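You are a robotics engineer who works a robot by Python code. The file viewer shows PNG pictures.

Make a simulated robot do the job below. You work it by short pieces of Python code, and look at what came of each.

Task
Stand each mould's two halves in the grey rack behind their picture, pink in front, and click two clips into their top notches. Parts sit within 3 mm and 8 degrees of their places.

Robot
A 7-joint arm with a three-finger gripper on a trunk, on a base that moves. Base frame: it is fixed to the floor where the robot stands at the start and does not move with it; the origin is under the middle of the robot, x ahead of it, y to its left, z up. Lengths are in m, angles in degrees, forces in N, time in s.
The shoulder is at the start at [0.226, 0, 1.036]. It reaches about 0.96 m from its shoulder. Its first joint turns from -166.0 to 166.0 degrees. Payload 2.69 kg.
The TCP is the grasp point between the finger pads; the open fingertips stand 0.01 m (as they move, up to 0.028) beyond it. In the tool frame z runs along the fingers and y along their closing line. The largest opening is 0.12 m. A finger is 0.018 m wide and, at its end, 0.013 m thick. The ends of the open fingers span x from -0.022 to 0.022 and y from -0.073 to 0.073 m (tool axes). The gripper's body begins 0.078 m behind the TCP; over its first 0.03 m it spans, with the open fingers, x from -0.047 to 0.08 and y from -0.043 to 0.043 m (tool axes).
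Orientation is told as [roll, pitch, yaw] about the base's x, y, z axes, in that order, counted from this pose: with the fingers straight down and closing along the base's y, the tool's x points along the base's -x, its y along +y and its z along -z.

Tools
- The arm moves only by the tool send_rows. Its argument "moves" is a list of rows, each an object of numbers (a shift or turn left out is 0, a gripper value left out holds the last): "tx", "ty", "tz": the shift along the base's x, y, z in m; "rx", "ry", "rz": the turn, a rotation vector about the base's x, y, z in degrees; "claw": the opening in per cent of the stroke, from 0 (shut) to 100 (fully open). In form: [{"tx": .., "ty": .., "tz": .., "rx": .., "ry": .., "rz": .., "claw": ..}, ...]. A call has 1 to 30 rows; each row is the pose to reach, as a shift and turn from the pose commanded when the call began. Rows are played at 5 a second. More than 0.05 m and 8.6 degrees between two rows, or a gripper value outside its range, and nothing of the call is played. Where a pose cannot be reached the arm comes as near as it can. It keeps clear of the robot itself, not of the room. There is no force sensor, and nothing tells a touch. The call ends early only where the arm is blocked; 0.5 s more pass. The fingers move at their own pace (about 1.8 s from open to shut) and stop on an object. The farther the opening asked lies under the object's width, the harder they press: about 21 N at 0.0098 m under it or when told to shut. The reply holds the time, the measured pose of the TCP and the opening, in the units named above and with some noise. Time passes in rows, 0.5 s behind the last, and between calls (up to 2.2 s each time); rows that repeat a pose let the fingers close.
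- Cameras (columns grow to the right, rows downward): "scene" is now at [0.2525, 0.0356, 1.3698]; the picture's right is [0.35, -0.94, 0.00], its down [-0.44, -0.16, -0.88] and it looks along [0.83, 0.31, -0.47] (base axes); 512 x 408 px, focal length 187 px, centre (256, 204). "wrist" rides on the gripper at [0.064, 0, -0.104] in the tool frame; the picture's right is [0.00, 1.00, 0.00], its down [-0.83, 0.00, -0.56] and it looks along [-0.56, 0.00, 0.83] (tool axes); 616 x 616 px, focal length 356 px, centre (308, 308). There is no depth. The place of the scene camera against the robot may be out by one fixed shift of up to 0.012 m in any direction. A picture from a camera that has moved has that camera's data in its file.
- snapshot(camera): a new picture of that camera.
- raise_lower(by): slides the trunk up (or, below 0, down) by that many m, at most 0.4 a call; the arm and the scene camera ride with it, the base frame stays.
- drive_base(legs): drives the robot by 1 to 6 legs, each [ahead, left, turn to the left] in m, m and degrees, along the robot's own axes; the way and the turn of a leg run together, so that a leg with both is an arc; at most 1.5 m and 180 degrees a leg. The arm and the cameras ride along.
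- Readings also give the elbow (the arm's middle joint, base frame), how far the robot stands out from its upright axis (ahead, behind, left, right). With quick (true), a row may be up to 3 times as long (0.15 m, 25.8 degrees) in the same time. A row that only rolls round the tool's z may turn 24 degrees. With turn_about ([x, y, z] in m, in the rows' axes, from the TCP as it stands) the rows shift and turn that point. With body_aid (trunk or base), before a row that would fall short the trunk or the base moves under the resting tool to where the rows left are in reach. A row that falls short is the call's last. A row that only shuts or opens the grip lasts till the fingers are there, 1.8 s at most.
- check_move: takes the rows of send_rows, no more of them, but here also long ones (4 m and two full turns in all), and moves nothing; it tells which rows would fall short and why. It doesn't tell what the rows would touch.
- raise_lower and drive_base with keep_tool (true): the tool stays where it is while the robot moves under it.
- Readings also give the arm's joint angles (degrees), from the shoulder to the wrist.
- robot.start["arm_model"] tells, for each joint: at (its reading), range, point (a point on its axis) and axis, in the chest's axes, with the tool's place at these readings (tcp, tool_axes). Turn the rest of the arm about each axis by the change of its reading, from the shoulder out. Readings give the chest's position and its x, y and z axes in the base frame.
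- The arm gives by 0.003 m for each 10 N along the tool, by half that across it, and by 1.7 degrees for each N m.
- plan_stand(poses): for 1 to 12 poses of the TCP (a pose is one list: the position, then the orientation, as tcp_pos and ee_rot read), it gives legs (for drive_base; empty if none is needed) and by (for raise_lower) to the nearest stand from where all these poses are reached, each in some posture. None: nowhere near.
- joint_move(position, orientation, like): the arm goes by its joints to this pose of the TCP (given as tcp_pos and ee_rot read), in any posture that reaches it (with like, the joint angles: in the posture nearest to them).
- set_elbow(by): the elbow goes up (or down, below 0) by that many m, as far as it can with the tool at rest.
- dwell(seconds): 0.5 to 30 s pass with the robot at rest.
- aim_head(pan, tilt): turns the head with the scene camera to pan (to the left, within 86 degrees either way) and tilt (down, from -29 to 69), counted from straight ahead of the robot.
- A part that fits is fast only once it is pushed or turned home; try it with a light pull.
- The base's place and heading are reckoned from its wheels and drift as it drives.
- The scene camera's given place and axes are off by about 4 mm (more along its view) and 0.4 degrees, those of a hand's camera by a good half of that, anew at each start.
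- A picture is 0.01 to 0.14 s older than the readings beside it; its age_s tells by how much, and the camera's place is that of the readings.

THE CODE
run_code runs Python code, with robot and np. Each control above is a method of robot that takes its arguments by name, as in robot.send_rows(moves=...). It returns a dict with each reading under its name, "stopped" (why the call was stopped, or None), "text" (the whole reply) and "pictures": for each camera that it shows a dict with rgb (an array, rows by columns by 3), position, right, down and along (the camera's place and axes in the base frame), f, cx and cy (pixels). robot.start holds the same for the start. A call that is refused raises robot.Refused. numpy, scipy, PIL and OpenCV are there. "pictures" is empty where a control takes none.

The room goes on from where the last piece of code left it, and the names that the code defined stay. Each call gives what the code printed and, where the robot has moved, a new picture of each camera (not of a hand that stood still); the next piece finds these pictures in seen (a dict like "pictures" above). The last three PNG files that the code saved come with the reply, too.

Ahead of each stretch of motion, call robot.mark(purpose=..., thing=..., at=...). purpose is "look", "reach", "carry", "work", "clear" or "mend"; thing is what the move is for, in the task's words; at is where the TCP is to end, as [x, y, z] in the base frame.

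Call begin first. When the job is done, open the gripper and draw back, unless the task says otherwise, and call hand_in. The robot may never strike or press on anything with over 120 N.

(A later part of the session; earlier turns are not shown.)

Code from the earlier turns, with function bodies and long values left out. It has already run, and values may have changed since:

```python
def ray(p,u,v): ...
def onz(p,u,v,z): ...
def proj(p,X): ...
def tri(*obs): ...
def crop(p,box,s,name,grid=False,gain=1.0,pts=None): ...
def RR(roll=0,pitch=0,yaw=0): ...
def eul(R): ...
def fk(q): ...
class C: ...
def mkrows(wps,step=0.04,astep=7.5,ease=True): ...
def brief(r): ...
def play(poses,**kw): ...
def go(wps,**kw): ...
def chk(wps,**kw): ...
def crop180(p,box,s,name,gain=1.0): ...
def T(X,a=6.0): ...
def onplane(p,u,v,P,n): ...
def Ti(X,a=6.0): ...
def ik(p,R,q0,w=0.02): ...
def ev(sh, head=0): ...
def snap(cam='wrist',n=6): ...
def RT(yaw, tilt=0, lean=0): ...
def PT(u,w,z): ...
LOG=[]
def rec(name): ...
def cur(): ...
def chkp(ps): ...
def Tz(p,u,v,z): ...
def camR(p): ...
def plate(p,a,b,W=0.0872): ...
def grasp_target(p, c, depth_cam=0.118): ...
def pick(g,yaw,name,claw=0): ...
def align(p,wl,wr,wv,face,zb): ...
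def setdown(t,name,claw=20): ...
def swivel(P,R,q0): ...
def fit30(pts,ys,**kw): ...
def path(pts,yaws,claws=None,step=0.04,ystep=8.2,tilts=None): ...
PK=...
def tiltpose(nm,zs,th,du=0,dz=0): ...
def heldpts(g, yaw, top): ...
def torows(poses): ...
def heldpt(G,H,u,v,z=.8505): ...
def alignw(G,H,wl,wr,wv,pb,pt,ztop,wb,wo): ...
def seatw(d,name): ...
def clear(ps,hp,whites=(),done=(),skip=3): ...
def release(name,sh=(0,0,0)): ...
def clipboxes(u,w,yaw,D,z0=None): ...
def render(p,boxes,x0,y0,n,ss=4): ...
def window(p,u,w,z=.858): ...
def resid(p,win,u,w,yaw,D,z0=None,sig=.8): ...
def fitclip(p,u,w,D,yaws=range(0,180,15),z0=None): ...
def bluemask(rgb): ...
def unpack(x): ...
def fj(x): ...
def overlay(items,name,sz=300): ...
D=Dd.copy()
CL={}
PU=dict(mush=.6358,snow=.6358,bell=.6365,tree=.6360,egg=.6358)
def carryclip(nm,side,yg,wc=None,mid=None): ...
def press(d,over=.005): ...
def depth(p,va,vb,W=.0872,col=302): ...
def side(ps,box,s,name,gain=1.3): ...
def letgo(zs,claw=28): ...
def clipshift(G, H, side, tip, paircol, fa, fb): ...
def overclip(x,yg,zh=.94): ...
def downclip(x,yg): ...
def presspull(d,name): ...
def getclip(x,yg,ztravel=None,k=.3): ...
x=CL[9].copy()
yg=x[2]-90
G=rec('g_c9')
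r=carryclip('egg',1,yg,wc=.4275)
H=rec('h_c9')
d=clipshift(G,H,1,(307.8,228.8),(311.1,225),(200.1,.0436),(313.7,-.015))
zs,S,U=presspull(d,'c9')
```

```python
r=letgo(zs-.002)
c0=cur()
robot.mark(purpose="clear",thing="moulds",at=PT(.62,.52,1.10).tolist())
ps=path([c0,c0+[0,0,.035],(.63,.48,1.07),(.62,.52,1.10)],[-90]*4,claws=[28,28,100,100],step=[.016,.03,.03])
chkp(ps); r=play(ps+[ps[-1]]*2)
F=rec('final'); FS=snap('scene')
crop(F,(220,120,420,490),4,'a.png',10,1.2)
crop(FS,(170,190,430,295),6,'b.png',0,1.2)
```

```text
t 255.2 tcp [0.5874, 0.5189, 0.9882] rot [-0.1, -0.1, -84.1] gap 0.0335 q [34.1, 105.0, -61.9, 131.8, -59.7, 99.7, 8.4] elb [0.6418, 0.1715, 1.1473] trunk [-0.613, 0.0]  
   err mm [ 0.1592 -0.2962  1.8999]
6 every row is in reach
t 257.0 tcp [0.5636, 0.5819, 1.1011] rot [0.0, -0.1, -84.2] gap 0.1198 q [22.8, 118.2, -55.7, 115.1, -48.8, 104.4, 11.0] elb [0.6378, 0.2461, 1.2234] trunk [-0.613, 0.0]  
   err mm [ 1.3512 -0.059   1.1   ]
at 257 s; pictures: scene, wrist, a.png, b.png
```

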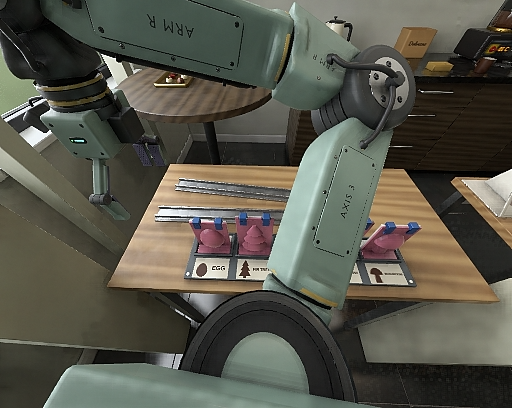

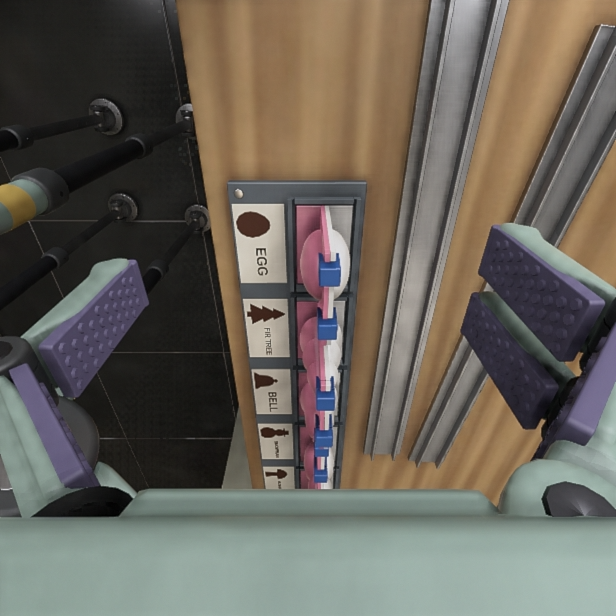

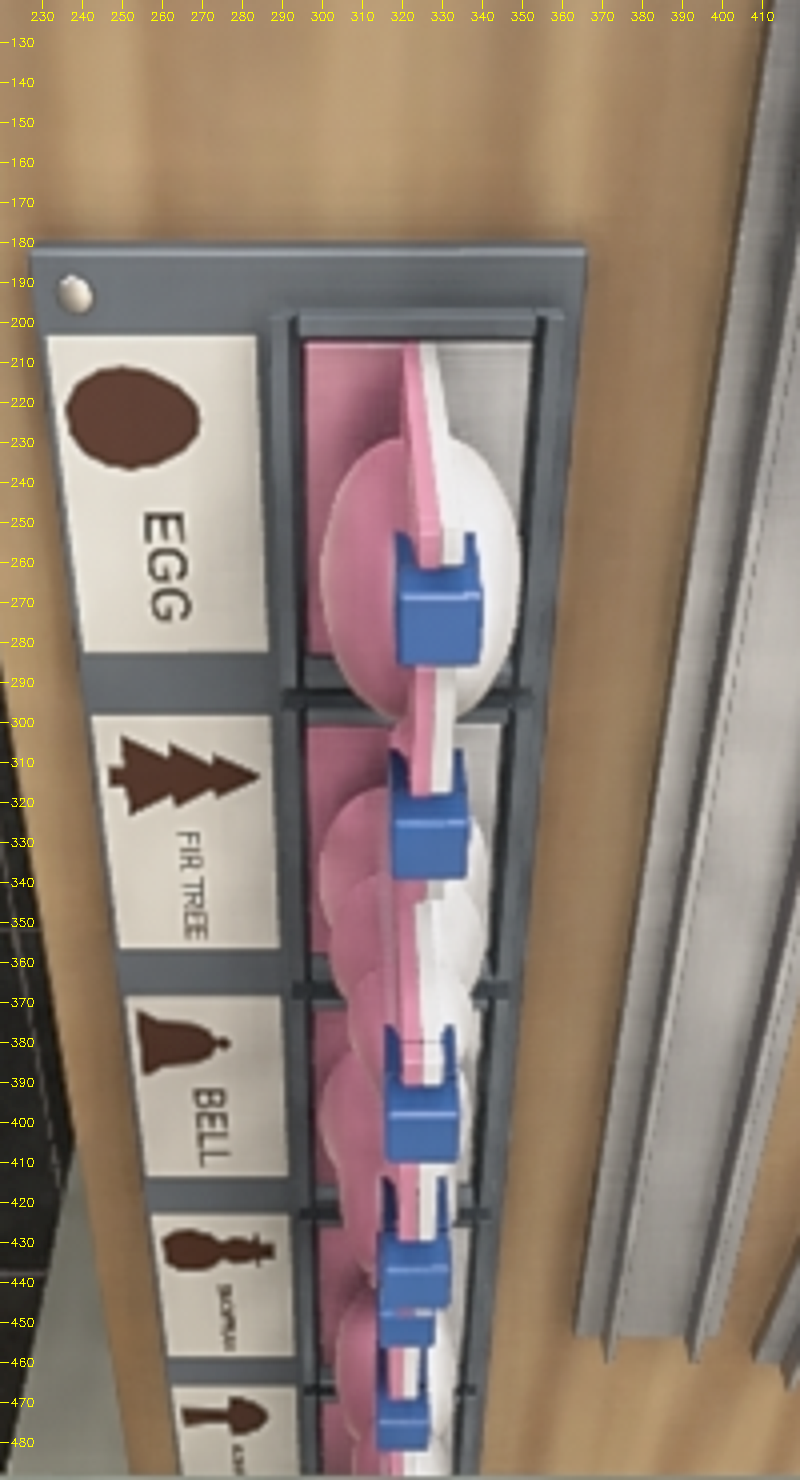

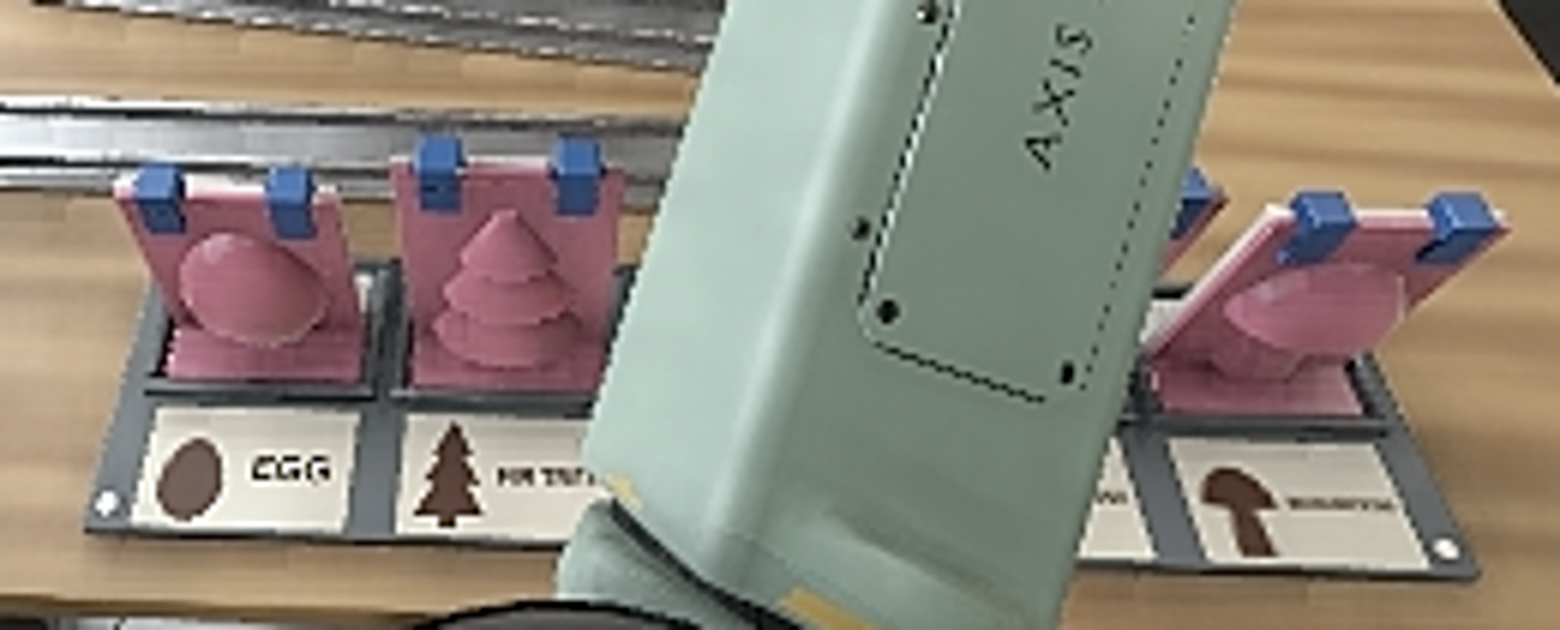

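```python
LD={p['name']:p for p in LOG}
WC=dict(mush=-.0215,snow=.0905,bell=.2025,tree=.3145,egg=.4268)
items=[]
for nm,pn in [('mush','u_c2'),('snow','u_c4'),('bell','h_c6'),('tree','h_c9'),('egg','final')]:
    for sd in (1,-1):
        items.append((LD[pn],np.array([.6362,WC[nm]+sd*.026,0.]),D,PK[nm][2]+.0015-.006-.0155))
overlay(items,'a.png',300)
```

```text
at 257 s; pictures: a.png
```

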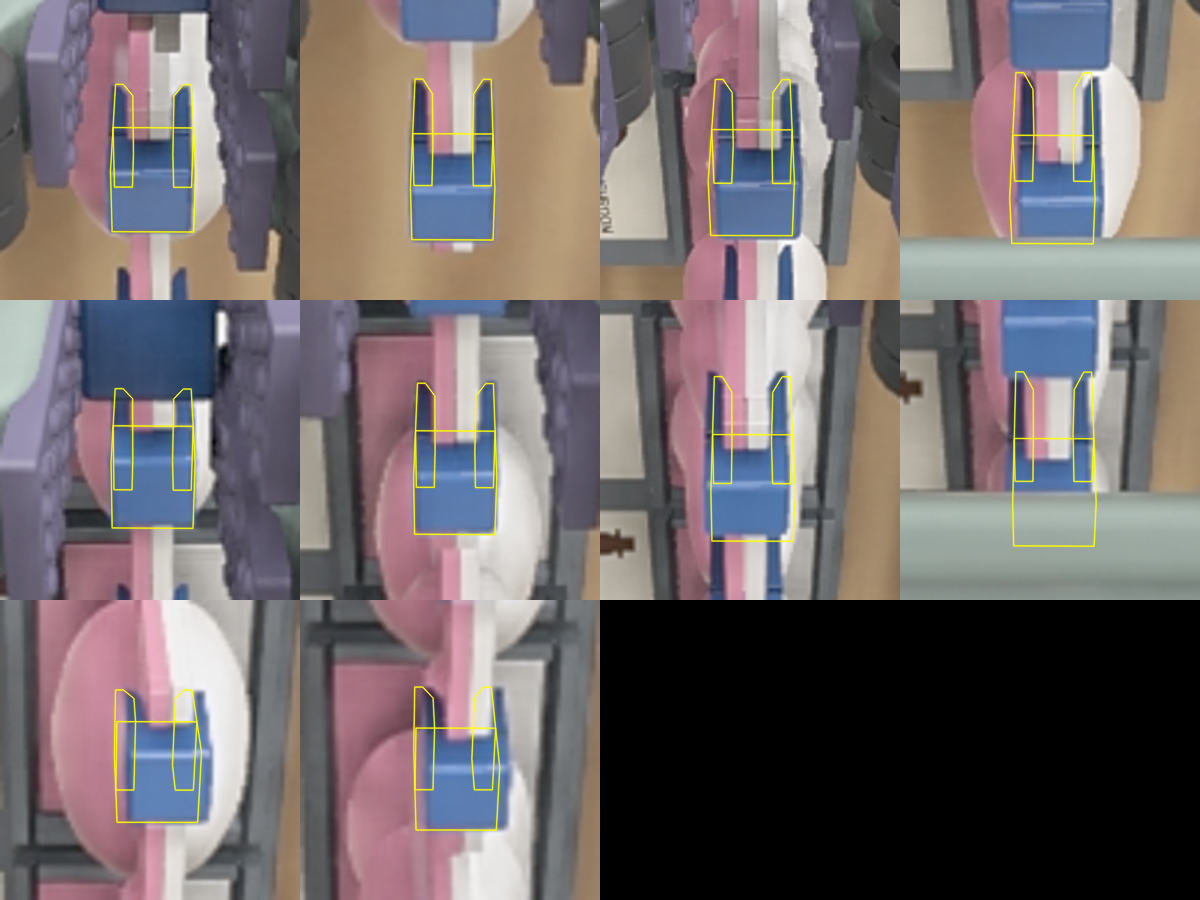

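```python
a,b=Tz(F,287.3,198,.8605),Tz(F,360.3,198,.8605)
print('pocket centre',(a+b)/2,'width',b[0]-a[0])
print('seam bottom',Tz(F,324.2,205,.8505),'seam top',Tz(F,329.7,252.5,.9653),'clip tops',Tz(F,329.2,277,.9715),Tz(F,326.7,332,.9715))
print('tree clips',Tz(F,324.8,404,.9955),Tz(F,323.2,441,.9955),'tree pocket',(Tz(F,290,294.5,.8605)+Tz(F,352.5,294.5,.8605))/2)
```

```text
pocket centre [0.6375 0.4789 0.8605] width 0.07049950216035472
seam bottom [0.6386 0.4689 0.8505] seam top [0.6381 0.4701 0.9653] clip tops [0.638  0.4531 0.9715] [0.6378 0.4014 0.9715]
tree clips [0.637  0.3415 0.9955] [0.637  0.2903 0.9955] tree pocket [0.6376 0.3696 0.8605]
at 257 s; pictures: none, as the robot has not moved
```

Request:
hand_in()

```text
Handed in.
```

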